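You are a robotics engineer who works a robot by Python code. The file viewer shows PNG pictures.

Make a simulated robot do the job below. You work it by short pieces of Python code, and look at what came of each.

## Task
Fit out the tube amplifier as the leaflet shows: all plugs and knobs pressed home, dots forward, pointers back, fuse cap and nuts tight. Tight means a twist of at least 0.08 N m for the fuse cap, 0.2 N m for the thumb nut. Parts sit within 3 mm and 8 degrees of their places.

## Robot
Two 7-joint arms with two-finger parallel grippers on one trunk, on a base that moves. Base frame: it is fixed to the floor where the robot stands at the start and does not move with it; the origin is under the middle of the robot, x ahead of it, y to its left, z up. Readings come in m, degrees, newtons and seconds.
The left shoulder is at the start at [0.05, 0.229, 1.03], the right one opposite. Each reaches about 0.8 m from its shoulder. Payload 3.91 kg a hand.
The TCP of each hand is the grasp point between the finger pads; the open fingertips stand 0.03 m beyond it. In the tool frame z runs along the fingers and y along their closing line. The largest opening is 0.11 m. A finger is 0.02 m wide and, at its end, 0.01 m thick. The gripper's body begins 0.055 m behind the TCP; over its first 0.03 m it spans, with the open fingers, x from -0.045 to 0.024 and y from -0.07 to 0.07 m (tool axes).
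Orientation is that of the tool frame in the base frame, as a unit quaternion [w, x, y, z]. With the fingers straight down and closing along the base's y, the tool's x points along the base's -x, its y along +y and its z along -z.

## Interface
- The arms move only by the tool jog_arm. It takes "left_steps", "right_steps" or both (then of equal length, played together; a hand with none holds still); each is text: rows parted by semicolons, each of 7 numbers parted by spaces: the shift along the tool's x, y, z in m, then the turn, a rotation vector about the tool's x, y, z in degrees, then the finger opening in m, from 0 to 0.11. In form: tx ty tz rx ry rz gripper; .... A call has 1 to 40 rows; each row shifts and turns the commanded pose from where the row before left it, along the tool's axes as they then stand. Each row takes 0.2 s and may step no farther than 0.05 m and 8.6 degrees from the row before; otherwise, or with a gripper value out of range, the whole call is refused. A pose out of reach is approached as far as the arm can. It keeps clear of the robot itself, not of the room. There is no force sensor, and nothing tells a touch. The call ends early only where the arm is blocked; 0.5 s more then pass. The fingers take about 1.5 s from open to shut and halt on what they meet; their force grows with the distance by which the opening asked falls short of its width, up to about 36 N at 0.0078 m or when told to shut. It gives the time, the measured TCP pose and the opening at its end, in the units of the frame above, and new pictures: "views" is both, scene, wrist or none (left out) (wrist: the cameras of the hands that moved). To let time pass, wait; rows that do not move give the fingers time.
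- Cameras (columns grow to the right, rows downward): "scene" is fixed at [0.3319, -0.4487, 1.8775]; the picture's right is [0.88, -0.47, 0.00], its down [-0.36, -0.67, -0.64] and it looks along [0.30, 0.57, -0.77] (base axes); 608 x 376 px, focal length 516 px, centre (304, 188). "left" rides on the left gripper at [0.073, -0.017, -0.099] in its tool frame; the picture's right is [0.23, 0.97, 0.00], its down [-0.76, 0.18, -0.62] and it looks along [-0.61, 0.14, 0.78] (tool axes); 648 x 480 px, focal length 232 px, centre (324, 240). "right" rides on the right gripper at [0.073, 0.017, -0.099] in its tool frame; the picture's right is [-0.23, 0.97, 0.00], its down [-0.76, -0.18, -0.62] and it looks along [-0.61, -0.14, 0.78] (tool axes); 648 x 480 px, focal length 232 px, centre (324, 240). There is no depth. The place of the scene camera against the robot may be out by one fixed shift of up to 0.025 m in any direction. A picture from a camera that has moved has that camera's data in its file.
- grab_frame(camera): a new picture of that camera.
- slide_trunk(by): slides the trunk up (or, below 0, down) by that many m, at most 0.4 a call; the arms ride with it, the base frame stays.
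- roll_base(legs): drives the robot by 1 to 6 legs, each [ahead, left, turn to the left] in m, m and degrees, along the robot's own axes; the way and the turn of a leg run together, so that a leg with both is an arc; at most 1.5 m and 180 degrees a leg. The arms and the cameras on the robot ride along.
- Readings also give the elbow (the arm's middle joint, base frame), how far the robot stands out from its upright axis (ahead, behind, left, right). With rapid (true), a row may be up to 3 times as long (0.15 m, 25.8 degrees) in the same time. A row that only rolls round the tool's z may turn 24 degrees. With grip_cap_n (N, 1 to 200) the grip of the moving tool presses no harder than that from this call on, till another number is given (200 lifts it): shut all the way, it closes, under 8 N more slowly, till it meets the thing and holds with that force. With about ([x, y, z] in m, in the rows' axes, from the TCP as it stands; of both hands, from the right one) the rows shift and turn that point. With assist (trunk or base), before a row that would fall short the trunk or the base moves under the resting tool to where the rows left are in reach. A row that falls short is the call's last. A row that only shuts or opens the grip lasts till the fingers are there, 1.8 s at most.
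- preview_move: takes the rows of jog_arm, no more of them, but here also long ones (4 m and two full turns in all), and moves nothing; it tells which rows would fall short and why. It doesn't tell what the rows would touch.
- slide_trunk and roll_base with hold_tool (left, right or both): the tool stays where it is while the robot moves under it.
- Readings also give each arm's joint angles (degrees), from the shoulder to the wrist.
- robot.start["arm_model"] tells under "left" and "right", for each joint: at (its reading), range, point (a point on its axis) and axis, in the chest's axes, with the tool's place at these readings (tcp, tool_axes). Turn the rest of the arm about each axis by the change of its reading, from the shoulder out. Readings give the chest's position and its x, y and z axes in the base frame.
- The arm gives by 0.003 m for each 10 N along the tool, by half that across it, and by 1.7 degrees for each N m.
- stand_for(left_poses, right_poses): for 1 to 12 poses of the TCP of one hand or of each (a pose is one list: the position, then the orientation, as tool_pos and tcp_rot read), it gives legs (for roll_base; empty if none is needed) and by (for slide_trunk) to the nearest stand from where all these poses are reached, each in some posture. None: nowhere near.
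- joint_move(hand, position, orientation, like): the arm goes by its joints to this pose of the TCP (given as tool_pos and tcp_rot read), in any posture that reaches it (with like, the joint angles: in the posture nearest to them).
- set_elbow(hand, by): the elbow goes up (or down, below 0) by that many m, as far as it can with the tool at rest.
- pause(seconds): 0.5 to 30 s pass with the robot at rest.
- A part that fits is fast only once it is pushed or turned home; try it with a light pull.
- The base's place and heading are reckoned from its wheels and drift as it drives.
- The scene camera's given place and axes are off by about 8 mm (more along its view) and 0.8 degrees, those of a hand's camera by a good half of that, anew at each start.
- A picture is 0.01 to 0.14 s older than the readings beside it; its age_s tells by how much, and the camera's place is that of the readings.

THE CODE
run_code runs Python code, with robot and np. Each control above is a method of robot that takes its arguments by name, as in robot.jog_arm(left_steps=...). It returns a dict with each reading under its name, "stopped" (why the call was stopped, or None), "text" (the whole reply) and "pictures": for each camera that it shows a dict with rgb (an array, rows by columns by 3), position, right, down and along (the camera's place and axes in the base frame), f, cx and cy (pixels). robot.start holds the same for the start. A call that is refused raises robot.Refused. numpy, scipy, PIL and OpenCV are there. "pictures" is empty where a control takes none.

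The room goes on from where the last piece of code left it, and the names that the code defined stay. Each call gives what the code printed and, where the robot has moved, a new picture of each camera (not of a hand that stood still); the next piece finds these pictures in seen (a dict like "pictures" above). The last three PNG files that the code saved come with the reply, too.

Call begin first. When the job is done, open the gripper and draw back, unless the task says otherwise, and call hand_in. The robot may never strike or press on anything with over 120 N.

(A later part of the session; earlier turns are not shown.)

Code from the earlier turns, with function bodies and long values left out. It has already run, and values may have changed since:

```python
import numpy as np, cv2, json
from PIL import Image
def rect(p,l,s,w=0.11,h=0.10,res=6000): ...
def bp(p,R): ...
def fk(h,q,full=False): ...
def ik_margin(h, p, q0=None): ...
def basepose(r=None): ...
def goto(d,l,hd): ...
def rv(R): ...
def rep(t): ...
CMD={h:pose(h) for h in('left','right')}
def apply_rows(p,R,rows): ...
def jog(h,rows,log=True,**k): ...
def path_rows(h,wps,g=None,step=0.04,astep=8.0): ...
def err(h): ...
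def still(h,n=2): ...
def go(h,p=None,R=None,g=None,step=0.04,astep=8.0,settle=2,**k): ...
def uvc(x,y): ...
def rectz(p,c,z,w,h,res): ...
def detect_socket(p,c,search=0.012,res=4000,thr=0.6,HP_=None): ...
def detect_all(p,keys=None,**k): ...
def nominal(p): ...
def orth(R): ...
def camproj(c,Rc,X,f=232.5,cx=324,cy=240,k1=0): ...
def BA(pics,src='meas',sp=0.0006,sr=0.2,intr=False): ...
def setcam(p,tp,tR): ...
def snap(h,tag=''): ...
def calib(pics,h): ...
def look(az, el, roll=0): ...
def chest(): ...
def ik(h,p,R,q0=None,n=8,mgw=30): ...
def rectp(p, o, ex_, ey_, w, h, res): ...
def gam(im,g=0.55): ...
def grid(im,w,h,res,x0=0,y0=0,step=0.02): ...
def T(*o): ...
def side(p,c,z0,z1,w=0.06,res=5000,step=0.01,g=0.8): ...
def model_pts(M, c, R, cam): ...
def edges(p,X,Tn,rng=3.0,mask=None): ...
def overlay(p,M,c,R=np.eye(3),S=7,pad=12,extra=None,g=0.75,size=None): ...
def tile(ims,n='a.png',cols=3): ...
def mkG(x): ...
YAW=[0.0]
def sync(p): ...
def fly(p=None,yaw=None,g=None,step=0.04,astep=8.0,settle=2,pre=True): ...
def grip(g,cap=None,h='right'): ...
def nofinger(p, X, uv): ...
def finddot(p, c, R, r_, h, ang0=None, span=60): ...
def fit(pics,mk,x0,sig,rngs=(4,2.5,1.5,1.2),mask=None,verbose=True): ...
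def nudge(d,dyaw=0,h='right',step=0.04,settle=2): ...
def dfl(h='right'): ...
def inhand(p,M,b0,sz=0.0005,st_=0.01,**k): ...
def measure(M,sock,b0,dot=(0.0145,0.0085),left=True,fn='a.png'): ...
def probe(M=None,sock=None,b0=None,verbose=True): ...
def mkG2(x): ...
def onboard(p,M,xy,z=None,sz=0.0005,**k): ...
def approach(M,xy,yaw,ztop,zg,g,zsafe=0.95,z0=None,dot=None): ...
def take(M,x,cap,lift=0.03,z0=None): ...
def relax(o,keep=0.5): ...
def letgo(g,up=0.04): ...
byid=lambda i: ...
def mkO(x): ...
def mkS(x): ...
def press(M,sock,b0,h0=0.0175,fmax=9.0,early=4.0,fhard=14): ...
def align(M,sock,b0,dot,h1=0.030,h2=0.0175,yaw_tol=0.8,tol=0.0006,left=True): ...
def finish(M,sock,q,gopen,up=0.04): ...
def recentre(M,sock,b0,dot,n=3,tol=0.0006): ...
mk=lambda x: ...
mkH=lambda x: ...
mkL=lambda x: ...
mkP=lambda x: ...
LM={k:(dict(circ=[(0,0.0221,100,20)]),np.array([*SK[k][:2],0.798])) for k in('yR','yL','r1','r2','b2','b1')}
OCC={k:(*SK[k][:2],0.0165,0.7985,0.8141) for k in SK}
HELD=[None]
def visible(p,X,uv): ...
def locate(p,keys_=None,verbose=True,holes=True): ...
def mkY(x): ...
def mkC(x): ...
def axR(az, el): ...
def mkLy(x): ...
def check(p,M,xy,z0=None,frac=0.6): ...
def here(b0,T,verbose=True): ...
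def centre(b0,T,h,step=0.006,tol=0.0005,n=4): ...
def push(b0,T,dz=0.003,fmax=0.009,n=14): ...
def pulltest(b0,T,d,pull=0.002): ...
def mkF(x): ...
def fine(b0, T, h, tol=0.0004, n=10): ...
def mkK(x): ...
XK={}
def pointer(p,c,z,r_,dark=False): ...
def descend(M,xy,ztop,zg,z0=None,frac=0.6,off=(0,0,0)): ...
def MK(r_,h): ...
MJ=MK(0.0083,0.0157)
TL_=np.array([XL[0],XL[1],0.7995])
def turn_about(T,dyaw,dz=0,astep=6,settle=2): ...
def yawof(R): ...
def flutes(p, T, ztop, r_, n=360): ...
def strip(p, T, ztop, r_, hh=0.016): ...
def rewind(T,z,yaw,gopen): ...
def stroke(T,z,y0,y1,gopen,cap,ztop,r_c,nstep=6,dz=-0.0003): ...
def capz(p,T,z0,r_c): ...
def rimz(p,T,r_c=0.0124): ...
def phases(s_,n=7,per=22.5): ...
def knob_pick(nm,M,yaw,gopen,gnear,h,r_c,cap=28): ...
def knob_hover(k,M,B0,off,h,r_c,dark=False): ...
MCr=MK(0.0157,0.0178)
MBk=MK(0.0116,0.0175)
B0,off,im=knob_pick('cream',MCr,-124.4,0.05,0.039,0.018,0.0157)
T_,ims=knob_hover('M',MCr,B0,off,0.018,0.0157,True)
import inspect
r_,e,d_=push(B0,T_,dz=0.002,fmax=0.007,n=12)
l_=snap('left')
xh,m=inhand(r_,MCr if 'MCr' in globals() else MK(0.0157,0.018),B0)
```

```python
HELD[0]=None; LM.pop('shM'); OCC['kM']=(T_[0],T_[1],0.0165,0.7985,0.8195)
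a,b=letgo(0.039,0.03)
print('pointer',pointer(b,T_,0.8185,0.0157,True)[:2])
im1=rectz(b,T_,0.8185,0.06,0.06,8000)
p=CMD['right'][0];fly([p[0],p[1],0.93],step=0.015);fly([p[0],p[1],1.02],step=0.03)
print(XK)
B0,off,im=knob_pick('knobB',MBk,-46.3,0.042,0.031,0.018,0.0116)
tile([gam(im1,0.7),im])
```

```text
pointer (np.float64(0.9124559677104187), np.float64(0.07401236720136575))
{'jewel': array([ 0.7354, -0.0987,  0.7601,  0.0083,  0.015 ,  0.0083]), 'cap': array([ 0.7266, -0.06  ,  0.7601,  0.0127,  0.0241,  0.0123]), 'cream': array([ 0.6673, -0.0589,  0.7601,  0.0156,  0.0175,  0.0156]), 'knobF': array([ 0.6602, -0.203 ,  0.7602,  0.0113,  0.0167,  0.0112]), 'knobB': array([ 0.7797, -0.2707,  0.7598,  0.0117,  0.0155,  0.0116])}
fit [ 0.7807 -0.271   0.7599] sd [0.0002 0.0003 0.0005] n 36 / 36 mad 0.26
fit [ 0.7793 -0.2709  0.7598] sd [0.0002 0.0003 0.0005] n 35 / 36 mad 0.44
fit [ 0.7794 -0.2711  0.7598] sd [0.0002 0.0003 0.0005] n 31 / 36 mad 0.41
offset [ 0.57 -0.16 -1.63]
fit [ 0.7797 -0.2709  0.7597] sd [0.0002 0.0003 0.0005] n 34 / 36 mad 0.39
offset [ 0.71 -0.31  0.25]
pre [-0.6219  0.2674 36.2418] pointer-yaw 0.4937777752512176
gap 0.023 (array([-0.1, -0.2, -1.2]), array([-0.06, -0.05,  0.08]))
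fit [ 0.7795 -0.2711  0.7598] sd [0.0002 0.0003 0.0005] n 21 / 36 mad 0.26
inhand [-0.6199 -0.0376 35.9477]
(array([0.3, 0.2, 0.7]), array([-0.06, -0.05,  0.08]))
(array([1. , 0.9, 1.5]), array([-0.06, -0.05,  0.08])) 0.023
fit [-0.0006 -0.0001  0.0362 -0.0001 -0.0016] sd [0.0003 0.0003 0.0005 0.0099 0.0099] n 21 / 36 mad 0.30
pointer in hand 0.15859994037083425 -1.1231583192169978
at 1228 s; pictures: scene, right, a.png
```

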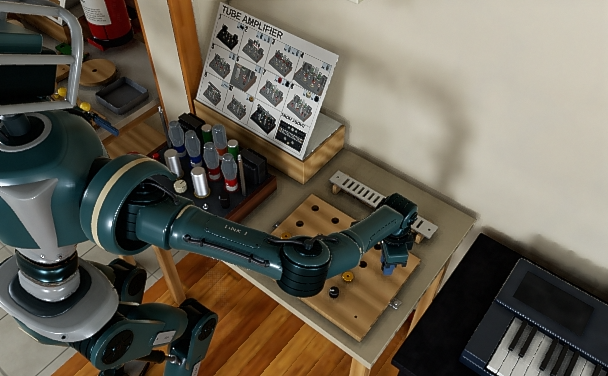

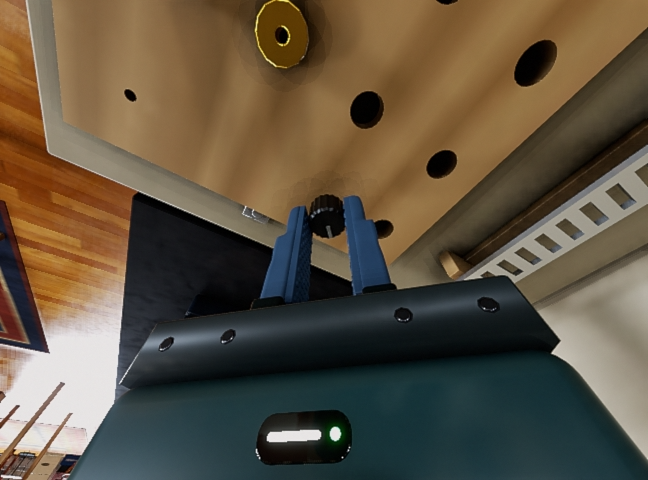

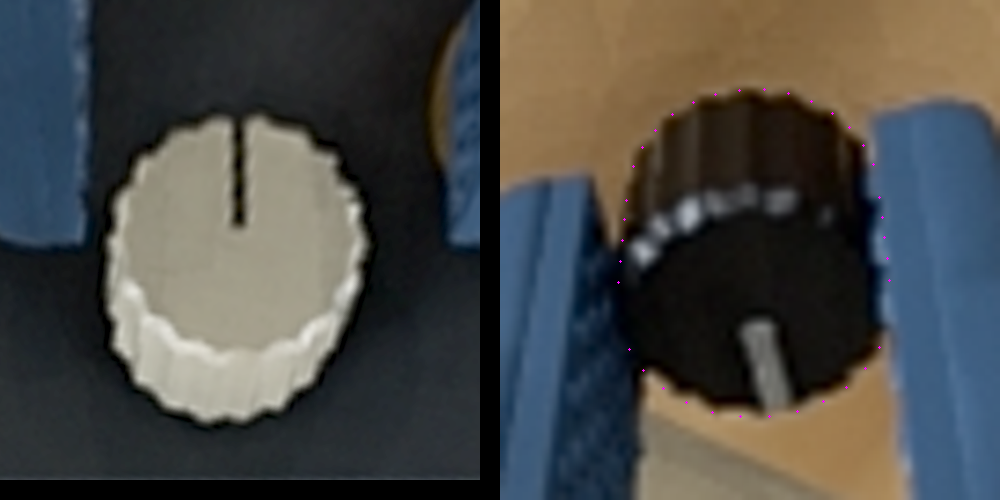

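```python
T_,ims=knob_hover('L',MBk,B0,off,0.018,0.0116);tile(ims)
```

```text
e [ 0.68  0.84 27.38] give [ 0.5  0.9 -0.6] rot [-0.14 -0.27  0.07] tilt [ 0.27 -0.14] gap 0.023
e [ 0.65  0.87 27.43] give [-0.  0.  0.] rot [-0.   -0.    0.01] tilt [ 0.27 -0.14] gap 0.023
e [-0.24 -0.03 12.69] give [-0.2 -0.   0.2] rot [ 0.01  0.06 -0.02] tilt [ 0.21 -0.13] gap 0.023
fit [-0.0002 -0.0008  0.0362 -0.0003 -0.0002] sd [0.0004 0.0004 0.0005 0.01   0.01  ] n 16 / 36 mad 0.41
pointer -1.7559890480695783
at 1241 s; pictures: scene, right, a.png
```

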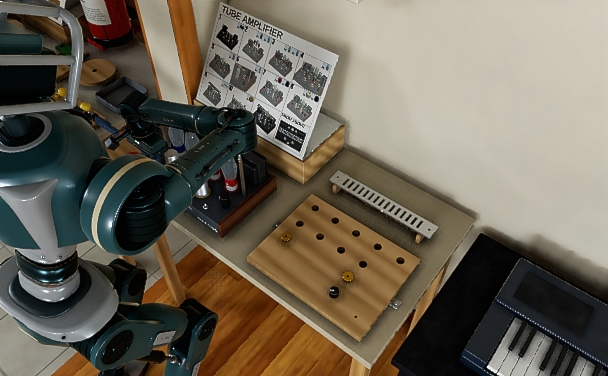

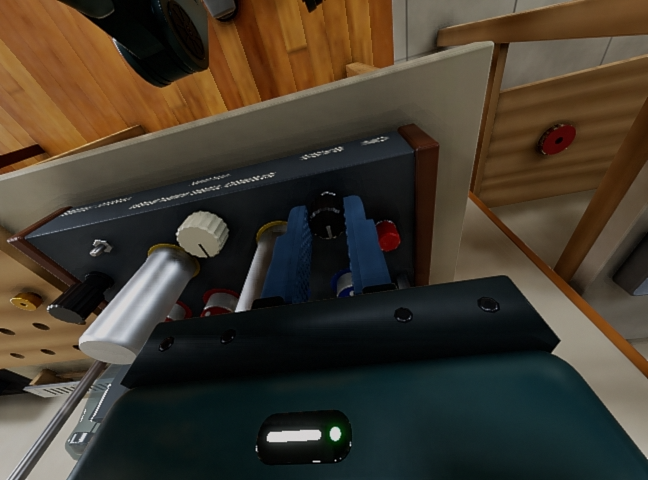

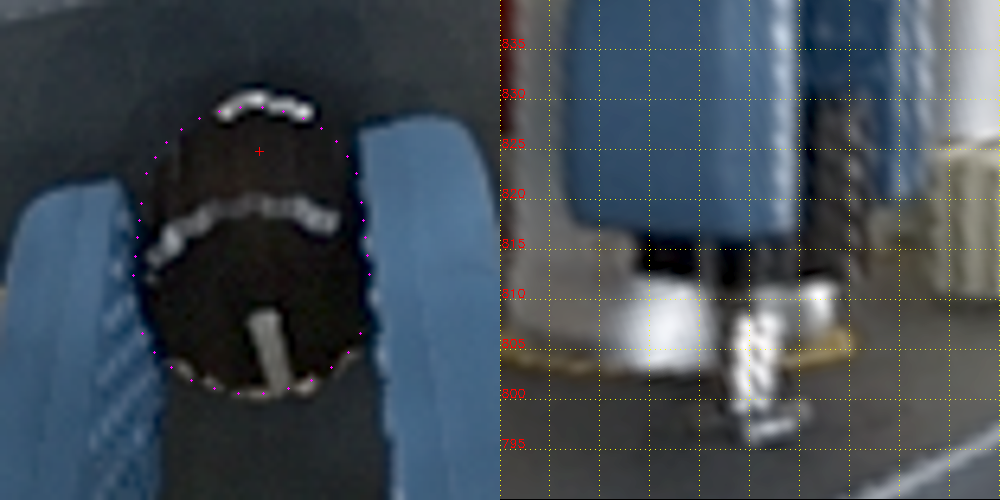

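```python
r_,e,d_=push(B0,T_,dz=0.002,fmax=0.007,n=12)
l_=snap('left')
xh,m=inhand(r_,MBk,B0)
tile([overlay(r_,*m,size=500,pad=16,extra=[T_],g=0.6),side(l_,T_,0.79,0.84,0.05,10000,step=0.005,g=0.7)])
if e[2]<0.002: print('rise',pulltest(B0,T_,d_,pull=0.002))
```

```text
e [-0.45  0.2  11.06] give [-0.2  0.2  0.4] rot [ 0.01 -0.06 -0.  ] tilt [ 0.27 -0.12] gap 0.023
e [-1.34 -0.32  9.81] give [-1.1 -0.4  1.1] rot [ 0.12 -0.05  0.03] tilt [ 0.26 -0.01] gap 0.023
e [-0.21 -0.43  8.08] give [-0.  -0.4  1.4] rot [ 0.07 -0.08  0.02] tilt [ 0.29 -0.06] gap 0.023
e [-0.25  0.01  5.43] give [-0.2  0.   0.7] rot [ 0.01 -0.3  -0.06] tilt [ 0.51 -0.11] gap 0.023
e [-0.09 -0.06  3.59] give [ 0.  -0.   0.9] rot [ 0.04 -0.18  0.  ] tilt [ 0.4  -0.09] gap 0.023
e [-0.23  0.51  1.45] give [-0.1  0.5  0.8] rot [ 0.04 -0.18  0.01] tilt [ 0.39 -0.08] gap 0.023
e [-0.21 -0.17 -0.76] give [-0.1 -0.1  0.5] rot [ 0.   -0.16  0.01] tilt [ 0.37 -0.13] gap 0.023
e [ 0.21  0.15 -0.59] give [0.4 0.1 2.7] rot [ 0.11 -0.12  0.04] tilt [ 0.33 -0.02] gap 0.023
e [ 0.37  0.03 -0.62] give [ 0.5 -0.   4.7] rot [ 0.15 -0.17 -0.03] tilt [0.39 0.02] gap 0.023
e [ 0.4   0.02 -0.69] give [ 0.5 -0.   6.6] rot [ 0.14 -0.27 -0.04] tilt [0.48 0.02] gap 0.023
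e [ 0.36  0.11 -0.62] give [0.4 0.1 8.7] rot [ 0.1  -0.35 -0.06] tilt [ 0.56 -0.02] gap 0.023
fit [-0.0003 -0.0008  0.0362 -0.0003 -0.0003] sd [0.0005 0.0004 0.0005 0.01   0.01  ] n 14 / 36 mad 0.46
pull e [ 0.44  0.1  -0.58] give [ 0.5  0.1 -2. ] rot [ 0.1  -0.25 -0.04] tilt [ 0.46 -0.02] gap 0.023
e [ 0.52  0.06 -0.7 ] give [ 0.6 -0.   4.9] rot [ 0.16 -0.25 -0.04] tilt [0.46 0.04] gap 0.023
rise 0.00011097816941196825
at 1252 s; pictures: scene, right, a.png
```

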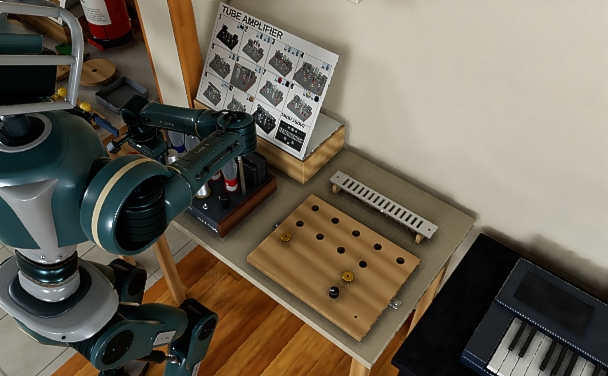

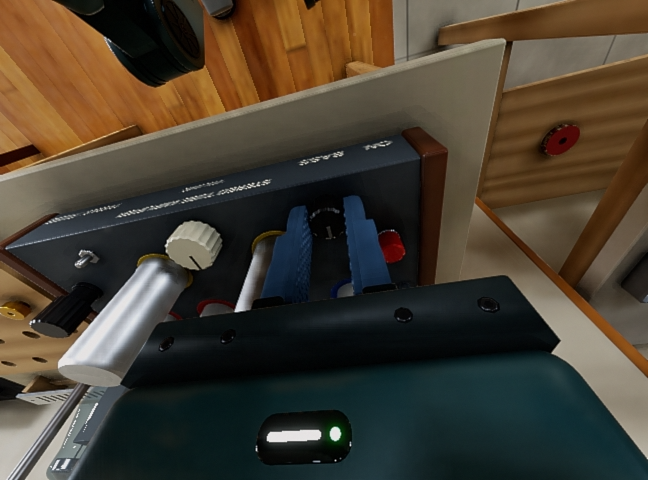

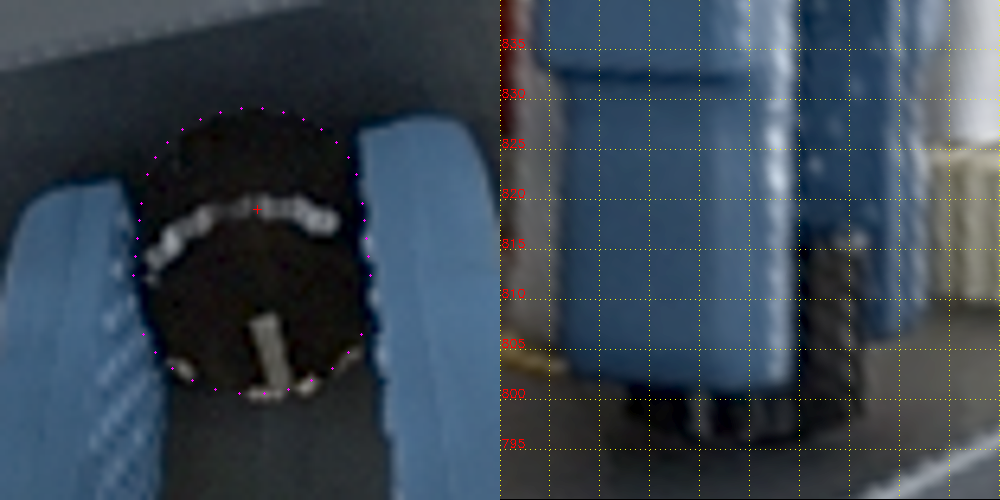

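```python
HELD[0]=None; LM.pop('shL'); OCC['kL']=(T_[0],T_[1],0.0125,0.7985,0.8195)
a,b=letgo(0.031,0.03)
print('pointer',pointer(b,T_,0.818,0.0116,False)[:2])
im1=rectz(b,T_,0.818,0.06,0.06,8000)
p=CMD['right'][0];fly([p[0],p[1],0.93],step=0.015);fly([p[0],p[1],1.02],step=0.03)
B0,off,im=knob_pick('knobF',MBk,-238.4,0.042,0.031,0.018,0.0116)
tile([gam(im1,0.6),im])
```

```text
pointer (np.float64(0.7522103982765734), np.float64(-0.6045136792867889))
fit [ 0.6604 -0.2024  0.7599] sd [0.0002 0.0003 0.0005] n 36 / 36 mad 0.20
fit [ 0.66   -0.2019  0.7599] sd [0.0002 0.0003 0.0005] n 36 / 36 mad 0.34
fit [ 0.6608 -0.2024  0.7598] sd [0.0002 0.0003 0.0005] n 36 / 36 mad 0.43
offset [-0.67 -0.57  0.6 ]
fit [ 0.6606 -0.202   0.7598] sd [0.0002 0.0003 0.0004] n 36 / 36 mad 0.34
offset [ 0.   -0.03  0.3 ]
pre [ 0.0986 -0.0014 36.0922] pointer-yaw -0.0881752960496982
gap 0.0231 (array([-0.2, -0.4, -0.9]), array([-0.02,  0.  , -0.04]))
fit [ 0.6605 -0.202   0.7598] sd [0.0003 0.0003 0.0005] n 22 / 36 mad 0.31
inhand [-0.0275 -0.0805 35.8959]
(array([-0.7, -0.5,  0.8]), array([-0.02,  0.  , -0.04]))
(array([-0.6,  0.3,  3.3]), array([-0.02,  0.  , -0.04])) 0.0231
fit [-0.0001 -0.0001  0.0361 -0.     -0.0016] sd [0.0003 0.0003 0.0005 0.0099 0.0099] n 22 / 36 mad 0.35
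pointer in hand -0.715478088844975 2.321022687783227
at 1275 s; pictures: scene, right, a.png
```

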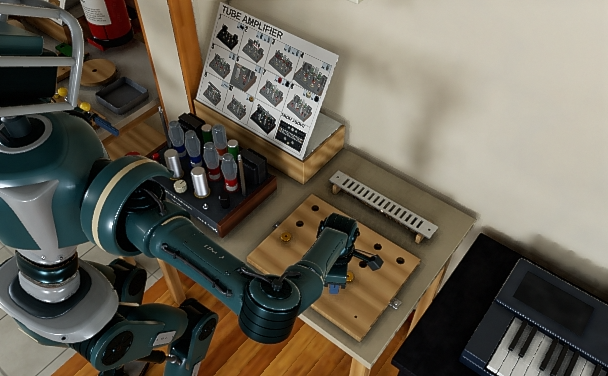

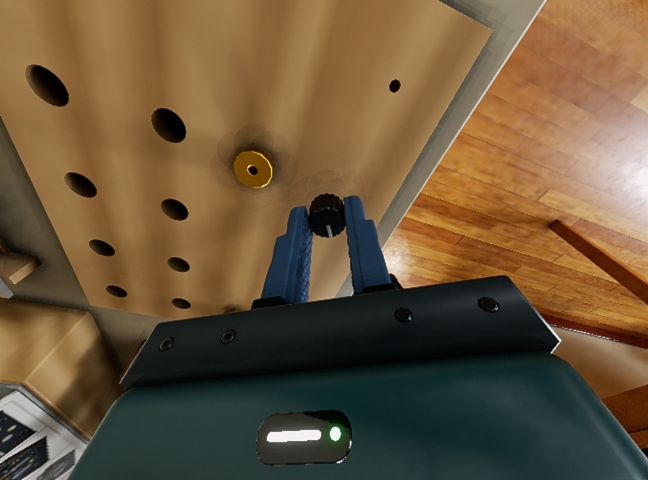

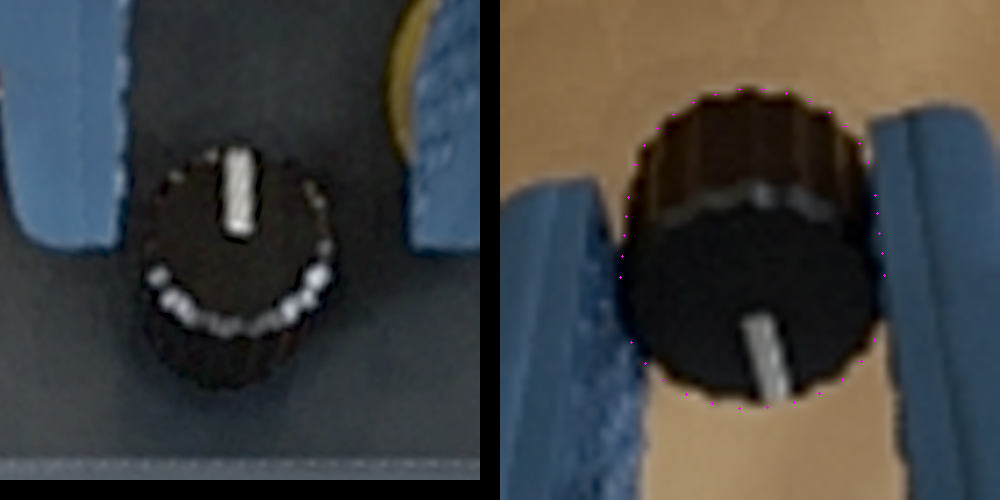

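```python
off=0.0
T_,ims=knob_hover('R',MBk,B0,off,0.018,0.0116);tile(ims)
```

```text
e [ 1.01 -0.28 27.71] give [ 0.9 -0.2 -0.3] rot [-0.09 -0.17 -0.11] tilt [ 0.17 -0.09] gap 0.0231
e [ 1.   -0.31 27.74] give [-0. -0.  0.] rot [-0. -0.  0.] tilt [ 0.17 -0.09] gap 0.0231
e [ 0.2  -0.92 12.28] give [ 0.2 -0.9 -0.2] rot [0.02 0.06 0.07] tilt [ 0.11 -0.07] gap 0.0231
e [-0.57  0.08 12.26] give [-0.5 -0.4 -0.4] rot [-0.02 -0.    0.03] tilt [ 0.17 -0.11] gap 0.0231
e [ 0.48  0.63 13.09] give [0.3 0.2 0.3] rot [0.02 0.04 0.06] tilt [ 0.13 -0.07] gap 0.0231
e [ 0.19  0.58 12.39] give [ 0.3  0.5 -0. ] rot [-0.03  0.04  0.02] tilt [ 0.13 -0.12] gap 0.0231
e [ 0.09  0.58 12.48] give [ 0.3  0.8 -0. ] rot [-0.03  0.04  0.05] tilt [ 0.13 -0.12] gap 0.0231
e [-0.68 -0.04 12.31] give [-0.5  0.4 -0.2] rot [-0.02 -0.    0.07] tilt [ 0.17 -0.11] gap 0.0231
e [-0.62 -0.06 12.34] give [-0.8  0.4 -0.3] rot [-0.03 -0.    0.06] tilt [ 0.17 -0.12] gap 0.0231
e [ 0.09 -0.72 13.21] give [-0.4 -0.3  0.5] rot [-0.01 -0.    0.04] tilt [ 0.17 -0.11] gap 0.0231
fit [ 0.0006 -0.0004  0.0362 -0.0001 -0.0003] sd [0.0004 0.0004 0.0005 0.01   0.0099] n 17 / 36 mad 0.32
pointer -0.42773509376602054
at 1295 s; pictures: scene, right, a.png
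```

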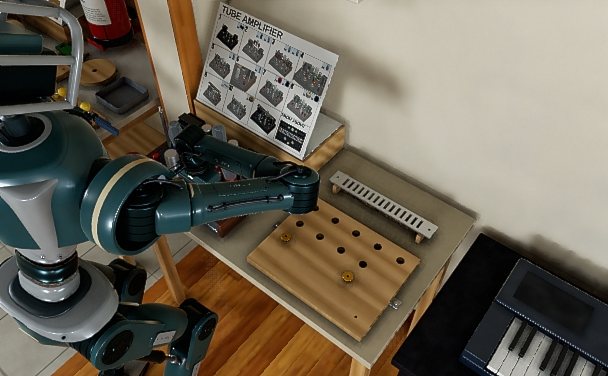

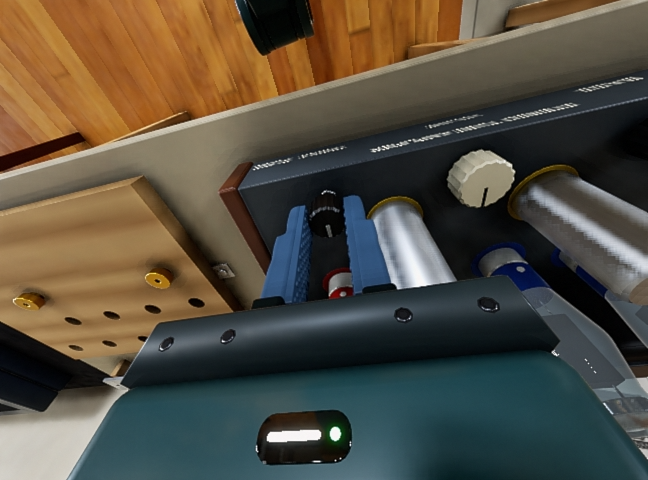

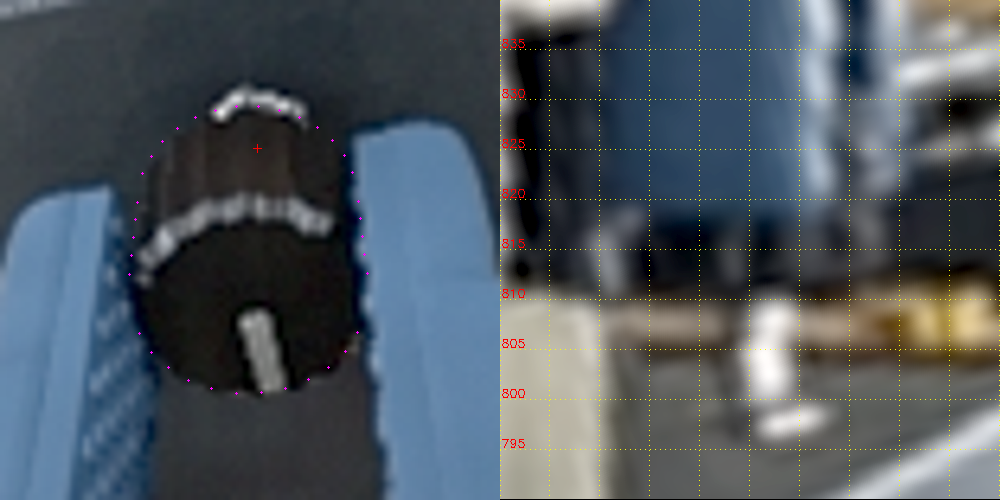

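```python
nudge([0,0.0005,-0.0015],step=0.003);r_,e,d_=here(B0,T_)
r_,e,d_=push(B0,T_,dz=0.002,fmax=0.0025,n=8)
if e[2]<0.003:
    r_,e,d_=push(B0,T_,dz=0.002,fmax=0.007,n=5)
l_=snap('left')
xh,m=inhand(r_,MBk,B0)
tile([overlay(r_,*m,size=500,pad=16,extra=[T_],g=0.6),side(l_,T_,0.79,0.84,0.05,10000,step=0.005,g=0.7)])
if e[2]<0.002: print('rise',pulltest(B0,T_,d_,pull=0.002))
```

```text
e [ 1.01 -0.06 10.87] give [ 0.9  0.1 -0.8] rot [0.03 0.04 0.03] tilt [ 0.13 -0.08] gap 0.0231
e [-0.03  0.47  9.13] give [-0.1  0.7 -0.6] rot [-0.02  0.03 -0.02] tilt [ 0.14 -0.12] gap 0.0231
e [0.06 0.28 8.23] give [-0.   0.5  0.5] rot [-0.05  0.04 -0.03] tilt [ 0.13 -0.16] gap 0.0231
e [0.04 0.11 6.13] give [0.1 0.2 0.4] rot [ 0.23  0.32 -0.  ] tilt [-0.15  0.13] gap 0.0231
e [0.11 0.15 3.98] give [0.2 0.2 0.3] rot [ 0.31  0.32 -0.03] tilt [-0.15  0.21] gap 0.0231
e [0.62 0.19 1.28] give [ 0.8  0.3 -0.4] rot [ 0.2   0.39 -0.02] tilt [-0.22  0.09] gap 0.0231
e [ 0.23  0.29 -0.64] give [ 0.3  0.4 -0.3] rot [ 0.16  0.32 -0.06] tilt [-0.15  0.05] gap 0.0231
e [ 0.09  0.12 -0.5 ] give [0.1 0.3 1.8] rot [ 0.09  0.1  -0.11] tilt [ 0.07 -0.02] gap 0.0231
e [ 0.14  0.15 -0.55] give [0.1 0.3 3.7] rot [ 0.08  0.03 -0.07] tilt [ 0.14 -0.02] gap 0.0231
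e [ 0.17  0.11 -0.51] give [0.1 0.2 5.8] rot [ 0.28  0.08 -0.02] tilt [0.09 0.17] gap 0.0231
e [ 0.17  0.18 -0.61] give [0.1 0.2 7.7] rot [ 0.37  0.03 -0.01] tilt [0.14 0.26] gap 0.0231
fit [ 0.0003  0.0006  0.0362  0.0004 -0.0003] sd [0.0005 0.0003 0.0005 0.0099 0.01  ] n 15 / 36 mad 0.25
pull e [ 0.22 -0.18 -0.38] give [ 0.2 -0.1 -1.8] rot [ 0.22  0.19 -0.06] tilt [-0.02  0.11] gap 0.0231
e [ 0.21 -0.24 -0.47] give [ 0.2 -0.2  5.1] rot [ 0.24  0.09 -0.02] tilt [0.08 0.14] gap 0.0231
rise 9.375723288906901e-05
at 1306 s; pictures: scene, right, a.png
```

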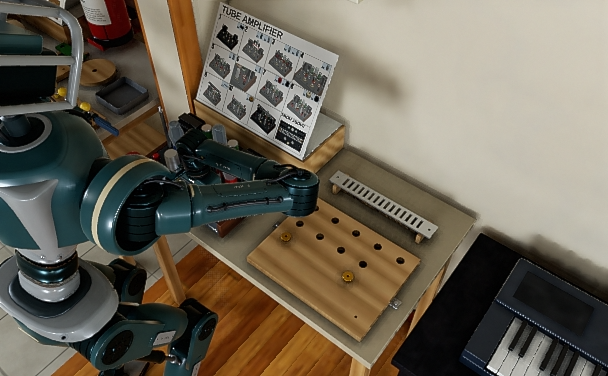

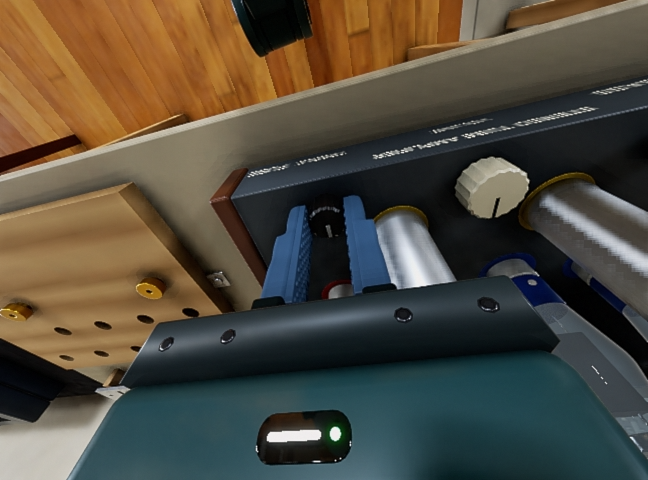

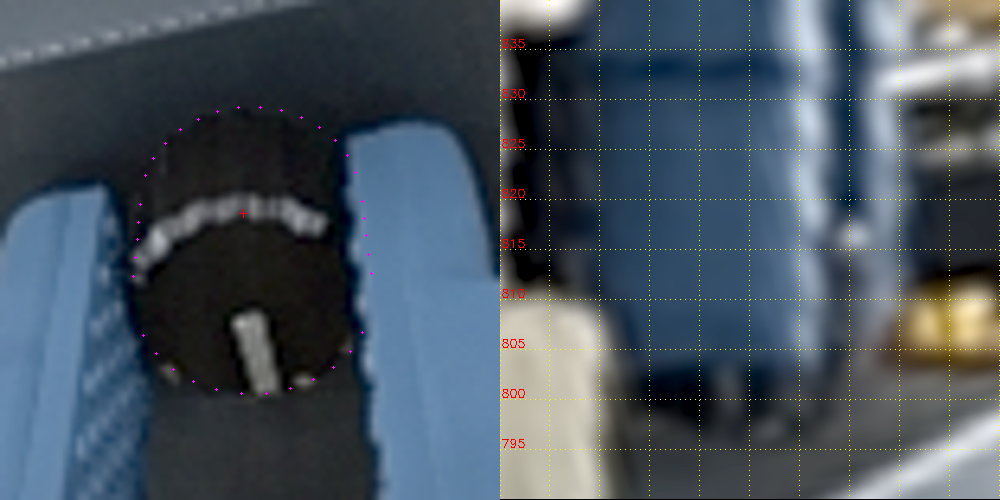

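```python
HELD[0]=None; LM.pop('shR'); OCC['kR']=(T_[0],T_[1],0.0125,0.7985,0.8195)
a,b=letgo(0.031,0.03)
print('pointer',pointer(b,T_,0.818,0.0116,False)[:2])
im1=rectz(b,T_,0.818,0.06,0.06,8000);tile([gam(im1,0.6)])
p=CMD['right'][0];fly([p[0],p[1],0.93],step=0.015);fly([p[0],p[1],1.02],step=0.03)
import linecache
ks=[k for k in linecache.cache if k.startswith('code')]
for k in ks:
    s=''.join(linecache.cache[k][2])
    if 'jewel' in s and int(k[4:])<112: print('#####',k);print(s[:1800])
```

```text
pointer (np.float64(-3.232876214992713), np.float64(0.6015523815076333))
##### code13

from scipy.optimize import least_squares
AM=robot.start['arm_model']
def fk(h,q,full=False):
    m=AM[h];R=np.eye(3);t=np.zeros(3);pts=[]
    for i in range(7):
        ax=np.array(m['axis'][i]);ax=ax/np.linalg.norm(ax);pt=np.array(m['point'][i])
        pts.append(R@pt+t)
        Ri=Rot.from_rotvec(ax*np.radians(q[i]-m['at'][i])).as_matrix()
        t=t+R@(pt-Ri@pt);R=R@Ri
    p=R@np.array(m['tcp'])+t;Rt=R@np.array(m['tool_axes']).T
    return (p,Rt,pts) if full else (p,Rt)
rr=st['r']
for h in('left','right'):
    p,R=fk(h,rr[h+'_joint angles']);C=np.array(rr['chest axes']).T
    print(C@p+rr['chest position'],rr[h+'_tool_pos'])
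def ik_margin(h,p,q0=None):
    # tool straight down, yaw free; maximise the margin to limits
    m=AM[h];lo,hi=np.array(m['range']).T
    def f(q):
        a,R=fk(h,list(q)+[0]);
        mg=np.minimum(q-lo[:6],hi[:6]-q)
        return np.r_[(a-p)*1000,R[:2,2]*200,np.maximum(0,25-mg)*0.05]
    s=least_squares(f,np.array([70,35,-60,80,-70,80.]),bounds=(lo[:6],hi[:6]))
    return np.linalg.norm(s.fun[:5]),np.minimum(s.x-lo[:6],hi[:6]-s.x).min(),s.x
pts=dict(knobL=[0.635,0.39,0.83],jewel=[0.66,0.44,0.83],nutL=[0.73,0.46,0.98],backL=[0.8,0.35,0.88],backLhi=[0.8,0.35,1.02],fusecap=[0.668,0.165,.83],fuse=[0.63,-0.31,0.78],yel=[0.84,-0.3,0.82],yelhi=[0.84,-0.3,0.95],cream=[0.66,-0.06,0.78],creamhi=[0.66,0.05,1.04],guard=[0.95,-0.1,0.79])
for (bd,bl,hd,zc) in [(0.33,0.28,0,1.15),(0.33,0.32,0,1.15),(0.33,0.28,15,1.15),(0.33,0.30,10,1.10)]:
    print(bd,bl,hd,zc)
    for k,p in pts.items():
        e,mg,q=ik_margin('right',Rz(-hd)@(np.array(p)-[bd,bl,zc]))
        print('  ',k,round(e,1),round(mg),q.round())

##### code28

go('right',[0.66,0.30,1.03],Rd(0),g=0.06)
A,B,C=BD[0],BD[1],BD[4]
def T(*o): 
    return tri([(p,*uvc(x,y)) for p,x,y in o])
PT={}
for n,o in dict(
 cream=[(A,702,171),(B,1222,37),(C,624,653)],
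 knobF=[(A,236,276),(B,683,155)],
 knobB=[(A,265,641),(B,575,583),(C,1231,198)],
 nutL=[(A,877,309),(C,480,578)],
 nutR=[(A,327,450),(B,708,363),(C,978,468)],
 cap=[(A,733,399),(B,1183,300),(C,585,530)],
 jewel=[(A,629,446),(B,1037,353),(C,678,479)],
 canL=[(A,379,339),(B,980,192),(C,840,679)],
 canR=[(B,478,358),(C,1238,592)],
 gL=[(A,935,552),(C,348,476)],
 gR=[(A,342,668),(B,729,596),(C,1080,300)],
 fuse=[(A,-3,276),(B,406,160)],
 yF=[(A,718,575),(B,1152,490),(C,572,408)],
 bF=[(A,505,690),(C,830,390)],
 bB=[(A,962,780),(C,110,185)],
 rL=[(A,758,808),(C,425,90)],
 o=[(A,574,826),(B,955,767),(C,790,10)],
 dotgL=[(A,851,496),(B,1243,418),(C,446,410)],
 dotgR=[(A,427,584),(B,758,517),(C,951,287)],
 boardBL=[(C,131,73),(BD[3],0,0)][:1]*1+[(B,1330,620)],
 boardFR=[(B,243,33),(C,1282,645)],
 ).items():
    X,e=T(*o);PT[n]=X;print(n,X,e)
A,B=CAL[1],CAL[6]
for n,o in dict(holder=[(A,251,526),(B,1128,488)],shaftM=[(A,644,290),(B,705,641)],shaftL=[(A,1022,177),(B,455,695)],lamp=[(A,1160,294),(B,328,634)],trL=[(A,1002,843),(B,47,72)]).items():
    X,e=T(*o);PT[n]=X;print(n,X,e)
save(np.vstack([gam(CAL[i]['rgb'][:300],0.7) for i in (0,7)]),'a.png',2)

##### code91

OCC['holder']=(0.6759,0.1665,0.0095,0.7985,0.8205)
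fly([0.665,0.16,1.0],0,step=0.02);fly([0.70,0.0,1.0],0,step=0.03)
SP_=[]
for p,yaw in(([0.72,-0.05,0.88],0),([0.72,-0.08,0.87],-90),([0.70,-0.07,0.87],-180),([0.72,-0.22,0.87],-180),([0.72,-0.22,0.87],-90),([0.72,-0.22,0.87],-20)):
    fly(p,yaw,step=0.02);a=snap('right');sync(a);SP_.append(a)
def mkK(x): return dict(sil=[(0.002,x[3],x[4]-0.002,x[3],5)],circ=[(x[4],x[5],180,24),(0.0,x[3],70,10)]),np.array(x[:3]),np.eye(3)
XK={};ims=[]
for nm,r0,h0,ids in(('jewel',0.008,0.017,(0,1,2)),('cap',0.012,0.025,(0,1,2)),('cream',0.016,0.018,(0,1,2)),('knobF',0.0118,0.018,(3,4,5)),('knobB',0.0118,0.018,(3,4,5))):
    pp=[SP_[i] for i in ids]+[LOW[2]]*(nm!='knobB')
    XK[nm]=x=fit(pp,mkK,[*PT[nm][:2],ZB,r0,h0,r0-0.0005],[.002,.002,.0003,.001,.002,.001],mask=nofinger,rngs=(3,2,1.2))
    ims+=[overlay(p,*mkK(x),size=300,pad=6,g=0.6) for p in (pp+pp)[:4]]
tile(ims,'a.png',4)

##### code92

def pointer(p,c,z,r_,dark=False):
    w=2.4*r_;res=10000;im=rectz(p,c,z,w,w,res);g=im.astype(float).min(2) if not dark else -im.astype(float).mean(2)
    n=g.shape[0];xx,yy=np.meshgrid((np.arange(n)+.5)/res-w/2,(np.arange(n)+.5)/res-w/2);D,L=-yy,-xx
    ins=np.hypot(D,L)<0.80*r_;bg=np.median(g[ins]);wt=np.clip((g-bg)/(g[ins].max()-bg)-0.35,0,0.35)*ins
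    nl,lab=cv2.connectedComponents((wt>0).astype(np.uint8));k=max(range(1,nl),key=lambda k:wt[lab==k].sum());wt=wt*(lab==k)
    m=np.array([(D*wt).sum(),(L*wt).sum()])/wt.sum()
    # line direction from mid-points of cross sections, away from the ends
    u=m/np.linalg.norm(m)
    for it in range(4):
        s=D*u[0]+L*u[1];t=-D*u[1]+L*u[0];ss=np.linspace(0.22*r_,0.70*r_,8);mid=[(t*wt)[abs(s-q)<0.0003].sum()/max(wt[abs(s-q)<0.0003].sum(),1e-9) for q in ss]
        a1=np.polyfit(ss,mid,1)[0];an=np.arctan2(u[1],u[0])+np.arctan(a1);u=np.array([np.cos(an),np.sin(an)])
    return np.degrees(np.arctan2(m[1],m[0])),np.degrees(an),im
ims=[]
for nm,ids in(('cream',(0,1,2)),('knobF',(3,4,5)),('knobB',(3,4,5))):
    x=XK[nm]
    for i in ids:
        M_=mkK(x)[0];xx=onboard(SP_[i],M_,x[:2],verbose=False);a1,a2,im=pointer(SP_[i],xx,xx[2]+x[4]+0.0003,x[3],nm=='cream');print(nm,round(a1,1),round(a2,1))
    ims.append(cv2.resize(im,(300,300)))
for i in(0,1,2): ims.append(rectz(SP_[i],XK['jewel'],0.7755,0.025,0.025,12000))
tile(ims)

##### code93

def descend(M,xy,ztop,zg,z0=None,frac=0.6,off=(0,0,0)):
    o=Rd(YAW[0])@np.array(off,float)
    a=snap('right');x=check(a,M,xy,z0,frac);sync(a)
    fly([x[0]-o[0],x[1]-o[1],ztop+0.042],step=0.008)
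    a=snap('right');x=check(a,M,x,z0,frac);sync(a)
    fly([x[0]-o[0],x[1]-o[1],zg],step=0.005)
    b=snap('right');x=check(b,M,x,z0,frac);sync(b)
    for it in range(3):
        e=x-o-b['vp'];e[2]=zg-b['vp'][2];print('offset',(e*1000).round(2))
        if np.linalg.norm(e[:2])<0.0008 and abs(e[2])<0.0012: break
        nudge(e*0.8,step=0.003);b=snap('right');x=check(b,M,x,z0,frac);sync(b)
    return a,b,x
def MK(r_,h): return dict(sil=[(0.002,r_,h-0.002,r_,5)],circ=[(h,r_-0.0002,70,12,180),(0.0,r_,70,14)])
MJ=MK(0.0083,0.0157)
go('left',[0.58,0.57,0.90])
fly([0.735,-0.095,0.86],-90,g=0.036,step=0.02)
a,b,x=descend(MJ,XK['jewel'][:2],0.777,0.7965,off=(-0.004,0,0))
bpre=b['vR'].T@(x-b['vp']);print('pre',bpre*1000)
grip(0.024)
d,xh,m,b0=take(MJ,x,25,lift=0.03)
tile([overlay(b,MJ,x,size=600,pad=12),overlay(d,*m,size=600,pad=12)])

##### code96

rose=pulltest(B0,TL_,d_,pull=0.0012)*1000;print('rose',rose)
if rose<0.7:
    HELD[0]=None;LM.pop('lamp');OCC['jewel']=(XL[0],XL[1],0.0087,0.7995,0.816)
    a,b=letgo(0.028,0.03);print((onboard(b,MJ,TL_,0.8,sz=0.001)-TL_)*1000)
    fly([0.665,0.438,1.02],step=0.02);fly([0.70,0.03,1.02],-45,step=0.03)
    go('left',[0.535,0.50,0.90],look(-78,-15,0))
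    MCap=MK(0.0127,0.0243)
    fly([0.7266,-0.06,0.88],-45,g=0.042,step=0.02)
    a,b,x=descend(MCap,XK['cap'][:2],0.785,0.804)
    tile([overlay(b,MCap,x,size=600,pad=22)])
at 1311 s; pictures: scene, right, a.png
```

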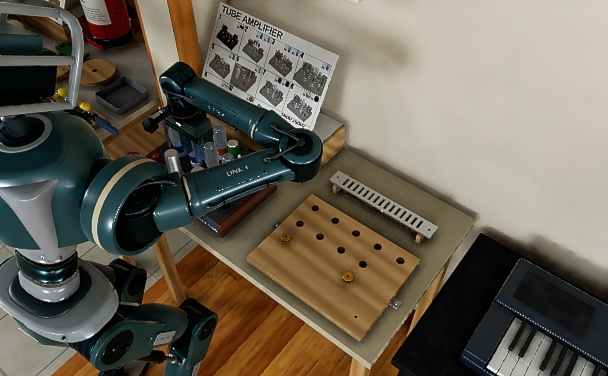

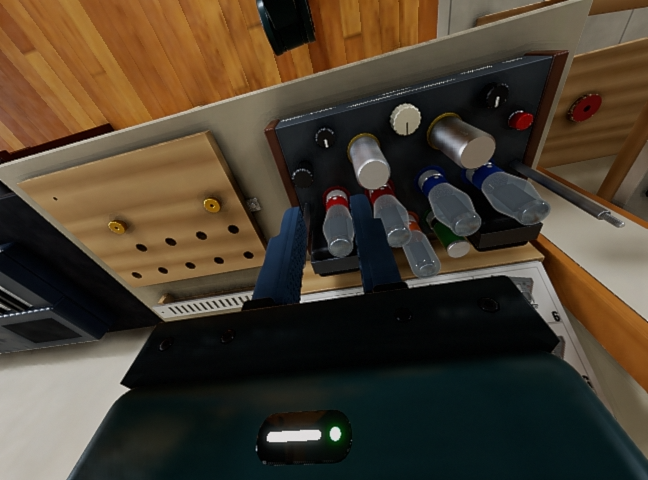

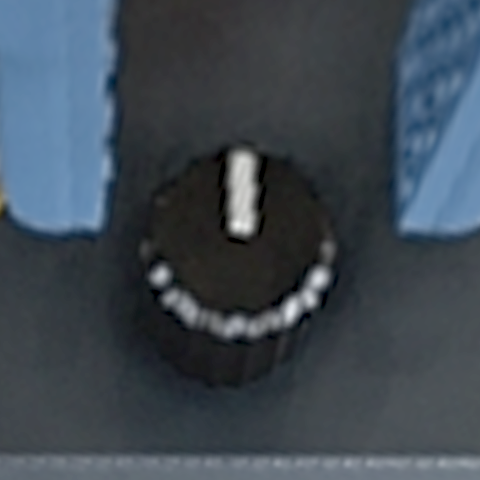

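```python
go('left',[0.57,0.59,0.90],step=0.02)
BJ=np.array([-0.0046,0.0001,0.0371])
fly([0.668,0.438,1.02],0,g=0.030,step=0.03);fly([0.669,0.438,0.90],step=0.012)
centre(BJ,TL_,0.028,tol=0.001)
centre(BJ,TL_,0.0,tol=0.0007,step=0.004)
r_,e,d_=here(BJ,TL_);x=onboard(r_,MJ,TL_,0.7995,sz=0.001)
l_=snap('left')
tile([overlay(r_,MJ,x,size=500,pad=22),side(l_,TL_,0.79,0.85,0.06,8000,step=0.005)])
```

```text
e [ 0.38  0.24 28.15] give [0.3 0.4 0.1] rot [-0.3  -0.17  0.33] tilt [ 0.17 -0.3 ] gap 0.0301
e [0.31 0.94 0.24] give [0.5 0.9 0.3] rot [ 0.12  0.24 -0.16] tilt [-0.24  0.12] gap 0.0301
e [ 0.16 -0.6   0.31] give [ 0.1 -0.9  0.1] rot [ 0.06 -0.01 -0.04] tilt [-0.23  0.18] gap 0.0301
e [ 0.16 -0.59  0.33] give [-0.  0.  0.] rot [-0. -0. -0.] tilt [-0.23  0.18] gap 0.0301
fit [0.6758 0.4392 0.7996] sd [0.0005 0.0002 0.0009] n 28 / 36 mad 0.24
at 1321 s; pictures: scene, right, left, a.png
```

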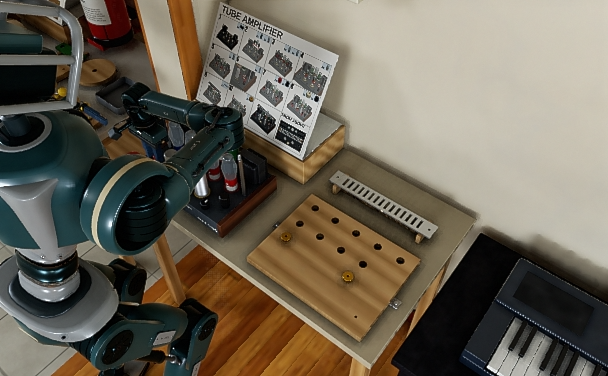

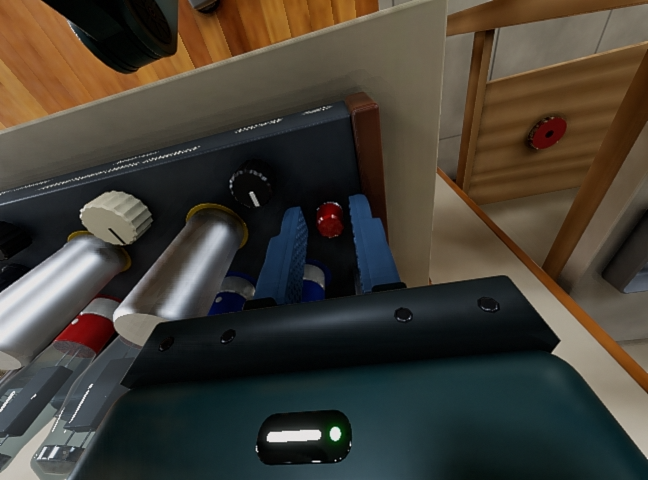

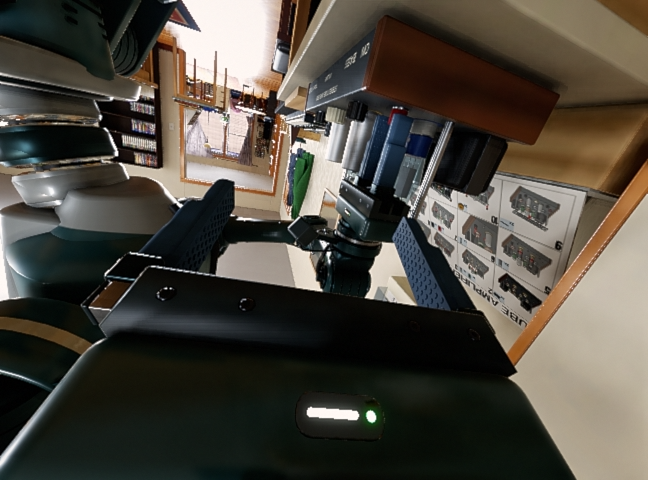

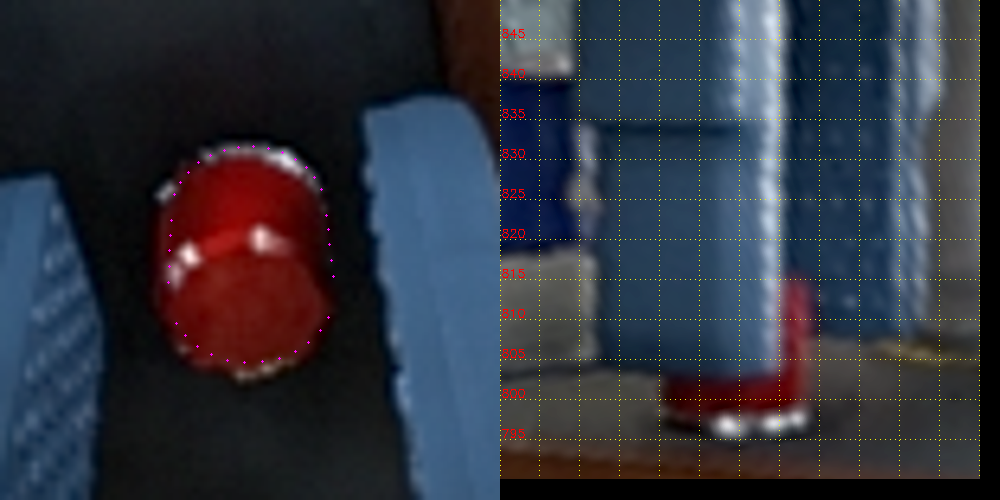

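```python
nudge([0,0.0005,0]);print(grip(0.0,25));HELD[0]=(0.01,0.02,0.037)
r0,e0,d0=here(BJ,TL_);sync(r0)
nudge([0,0,0.0025],step=0.002);r1,e1,d1=here(BJ,TL_)
l_=snap('left');im=side(l_,TL_,0.79,0.85,0.06,8000,step=0.005)
nudge([0,0,-0.0025],step=0.002);r2,e2,d2=here(BJ,TL_)
print('rose',(e1[2]-e0[2])*1000)
tile([im,overlay(r1,MJ,TL_,size=500,pad=22)])
```

```text
0.0168
e [0.15 0.33 0.34] give [0.1 0.5 0. ] rot [-0.13  0.12  0.03] tilt [-0.35  0.05] gap 0.0168
e [0.38 0.26 0.07] give [ 0.2  0.1 -2.8] rot [-0.2  -0.12 -0.09] tilt [-0.23 -0.15] gap 0.0168
e [0.37 0.27 0.12] give [ 0.1  0.1 -0.2] rot [-0.22 -0.15 -0.09] tilt [-0.2  -0.18] gap 0.0168
rose -0.26969933006093516
at 1326 s; pictures: scene, right, a.png
```

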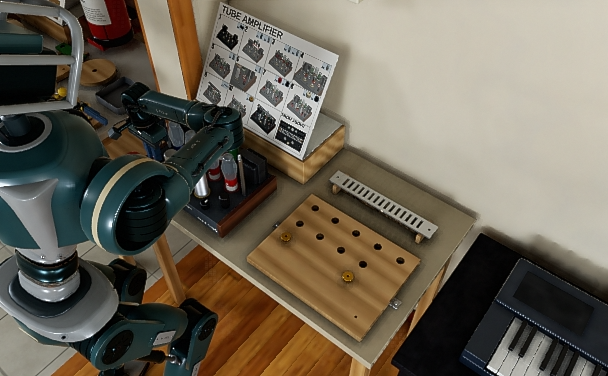

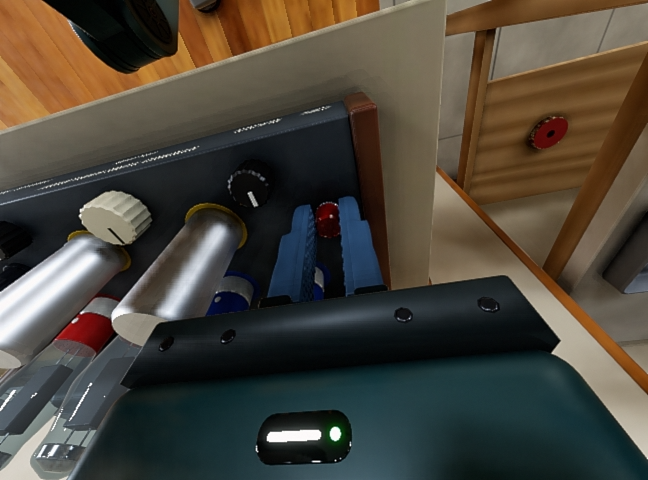

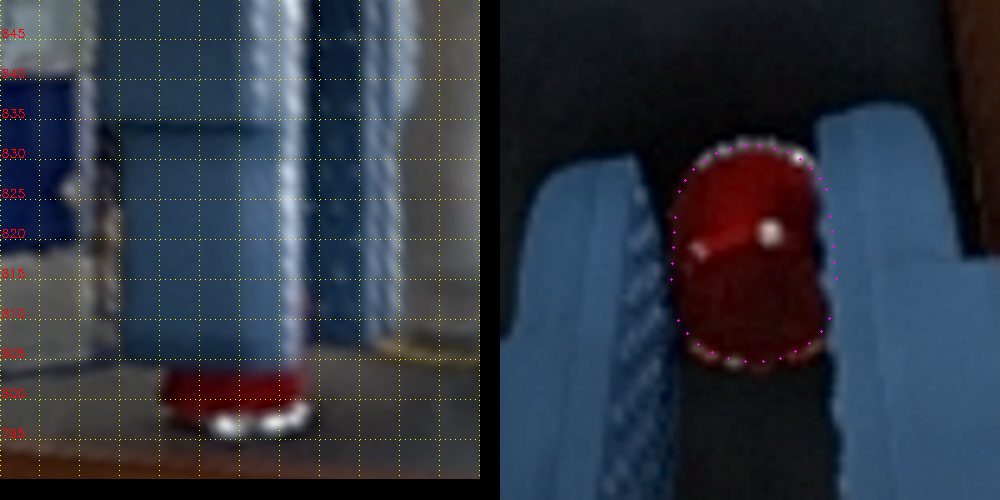

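```python
HELD[0]=None
a,b=letgo(0.028,0.03)
fly([0.667,0.438,0.93],step=0.015);fly([0.667,0.438,1.02],step=0.025)
go('left',[0.55,0.62,0.92],step=0.02)
PO={'L':[], 'R':[]}
for k,c in(('L',(0.7367,0.451)),('R',(0.736,0.154))):
    for yaw in ((0,-60,-120) if k=='L' else (-120,-60,0,50)):
        fly([c[0],c[1],1.02],yaw,g=0.05,step=0.03)
        fly([c[0],c[1],0.995],step=0.01)
        a=snap('right');sync(a);PO[k].append(a);print(k,yaw,a['vp'])
        fly([c[0],c[1],1.02],step=0.02)
ims=[]
for k,c in(('L',(0.7367,0.451)),('R',(0.736,0.154))):
    for a in PO[k]: ims.append(side(a,c,0.91,0.96,0.04,9000,step=0.005))
tile(ims,cols=4)
```

```text
L 0 [0.7348 0.4512 0.9934]
L -60 [0.7382 0.4535 0.9946]
L -120 [0.7369 0.4492 0.9963]
R -120 [0.7354 0.1534 0.9959]
R -60 [0.7367 0.1548 0.995 ]
R 0 [0.7353 0.154  0.9955]
R 50 [0.7356 0.1538 0.9953]
at 1360 s; pictures: scene, right, left, a.png
```

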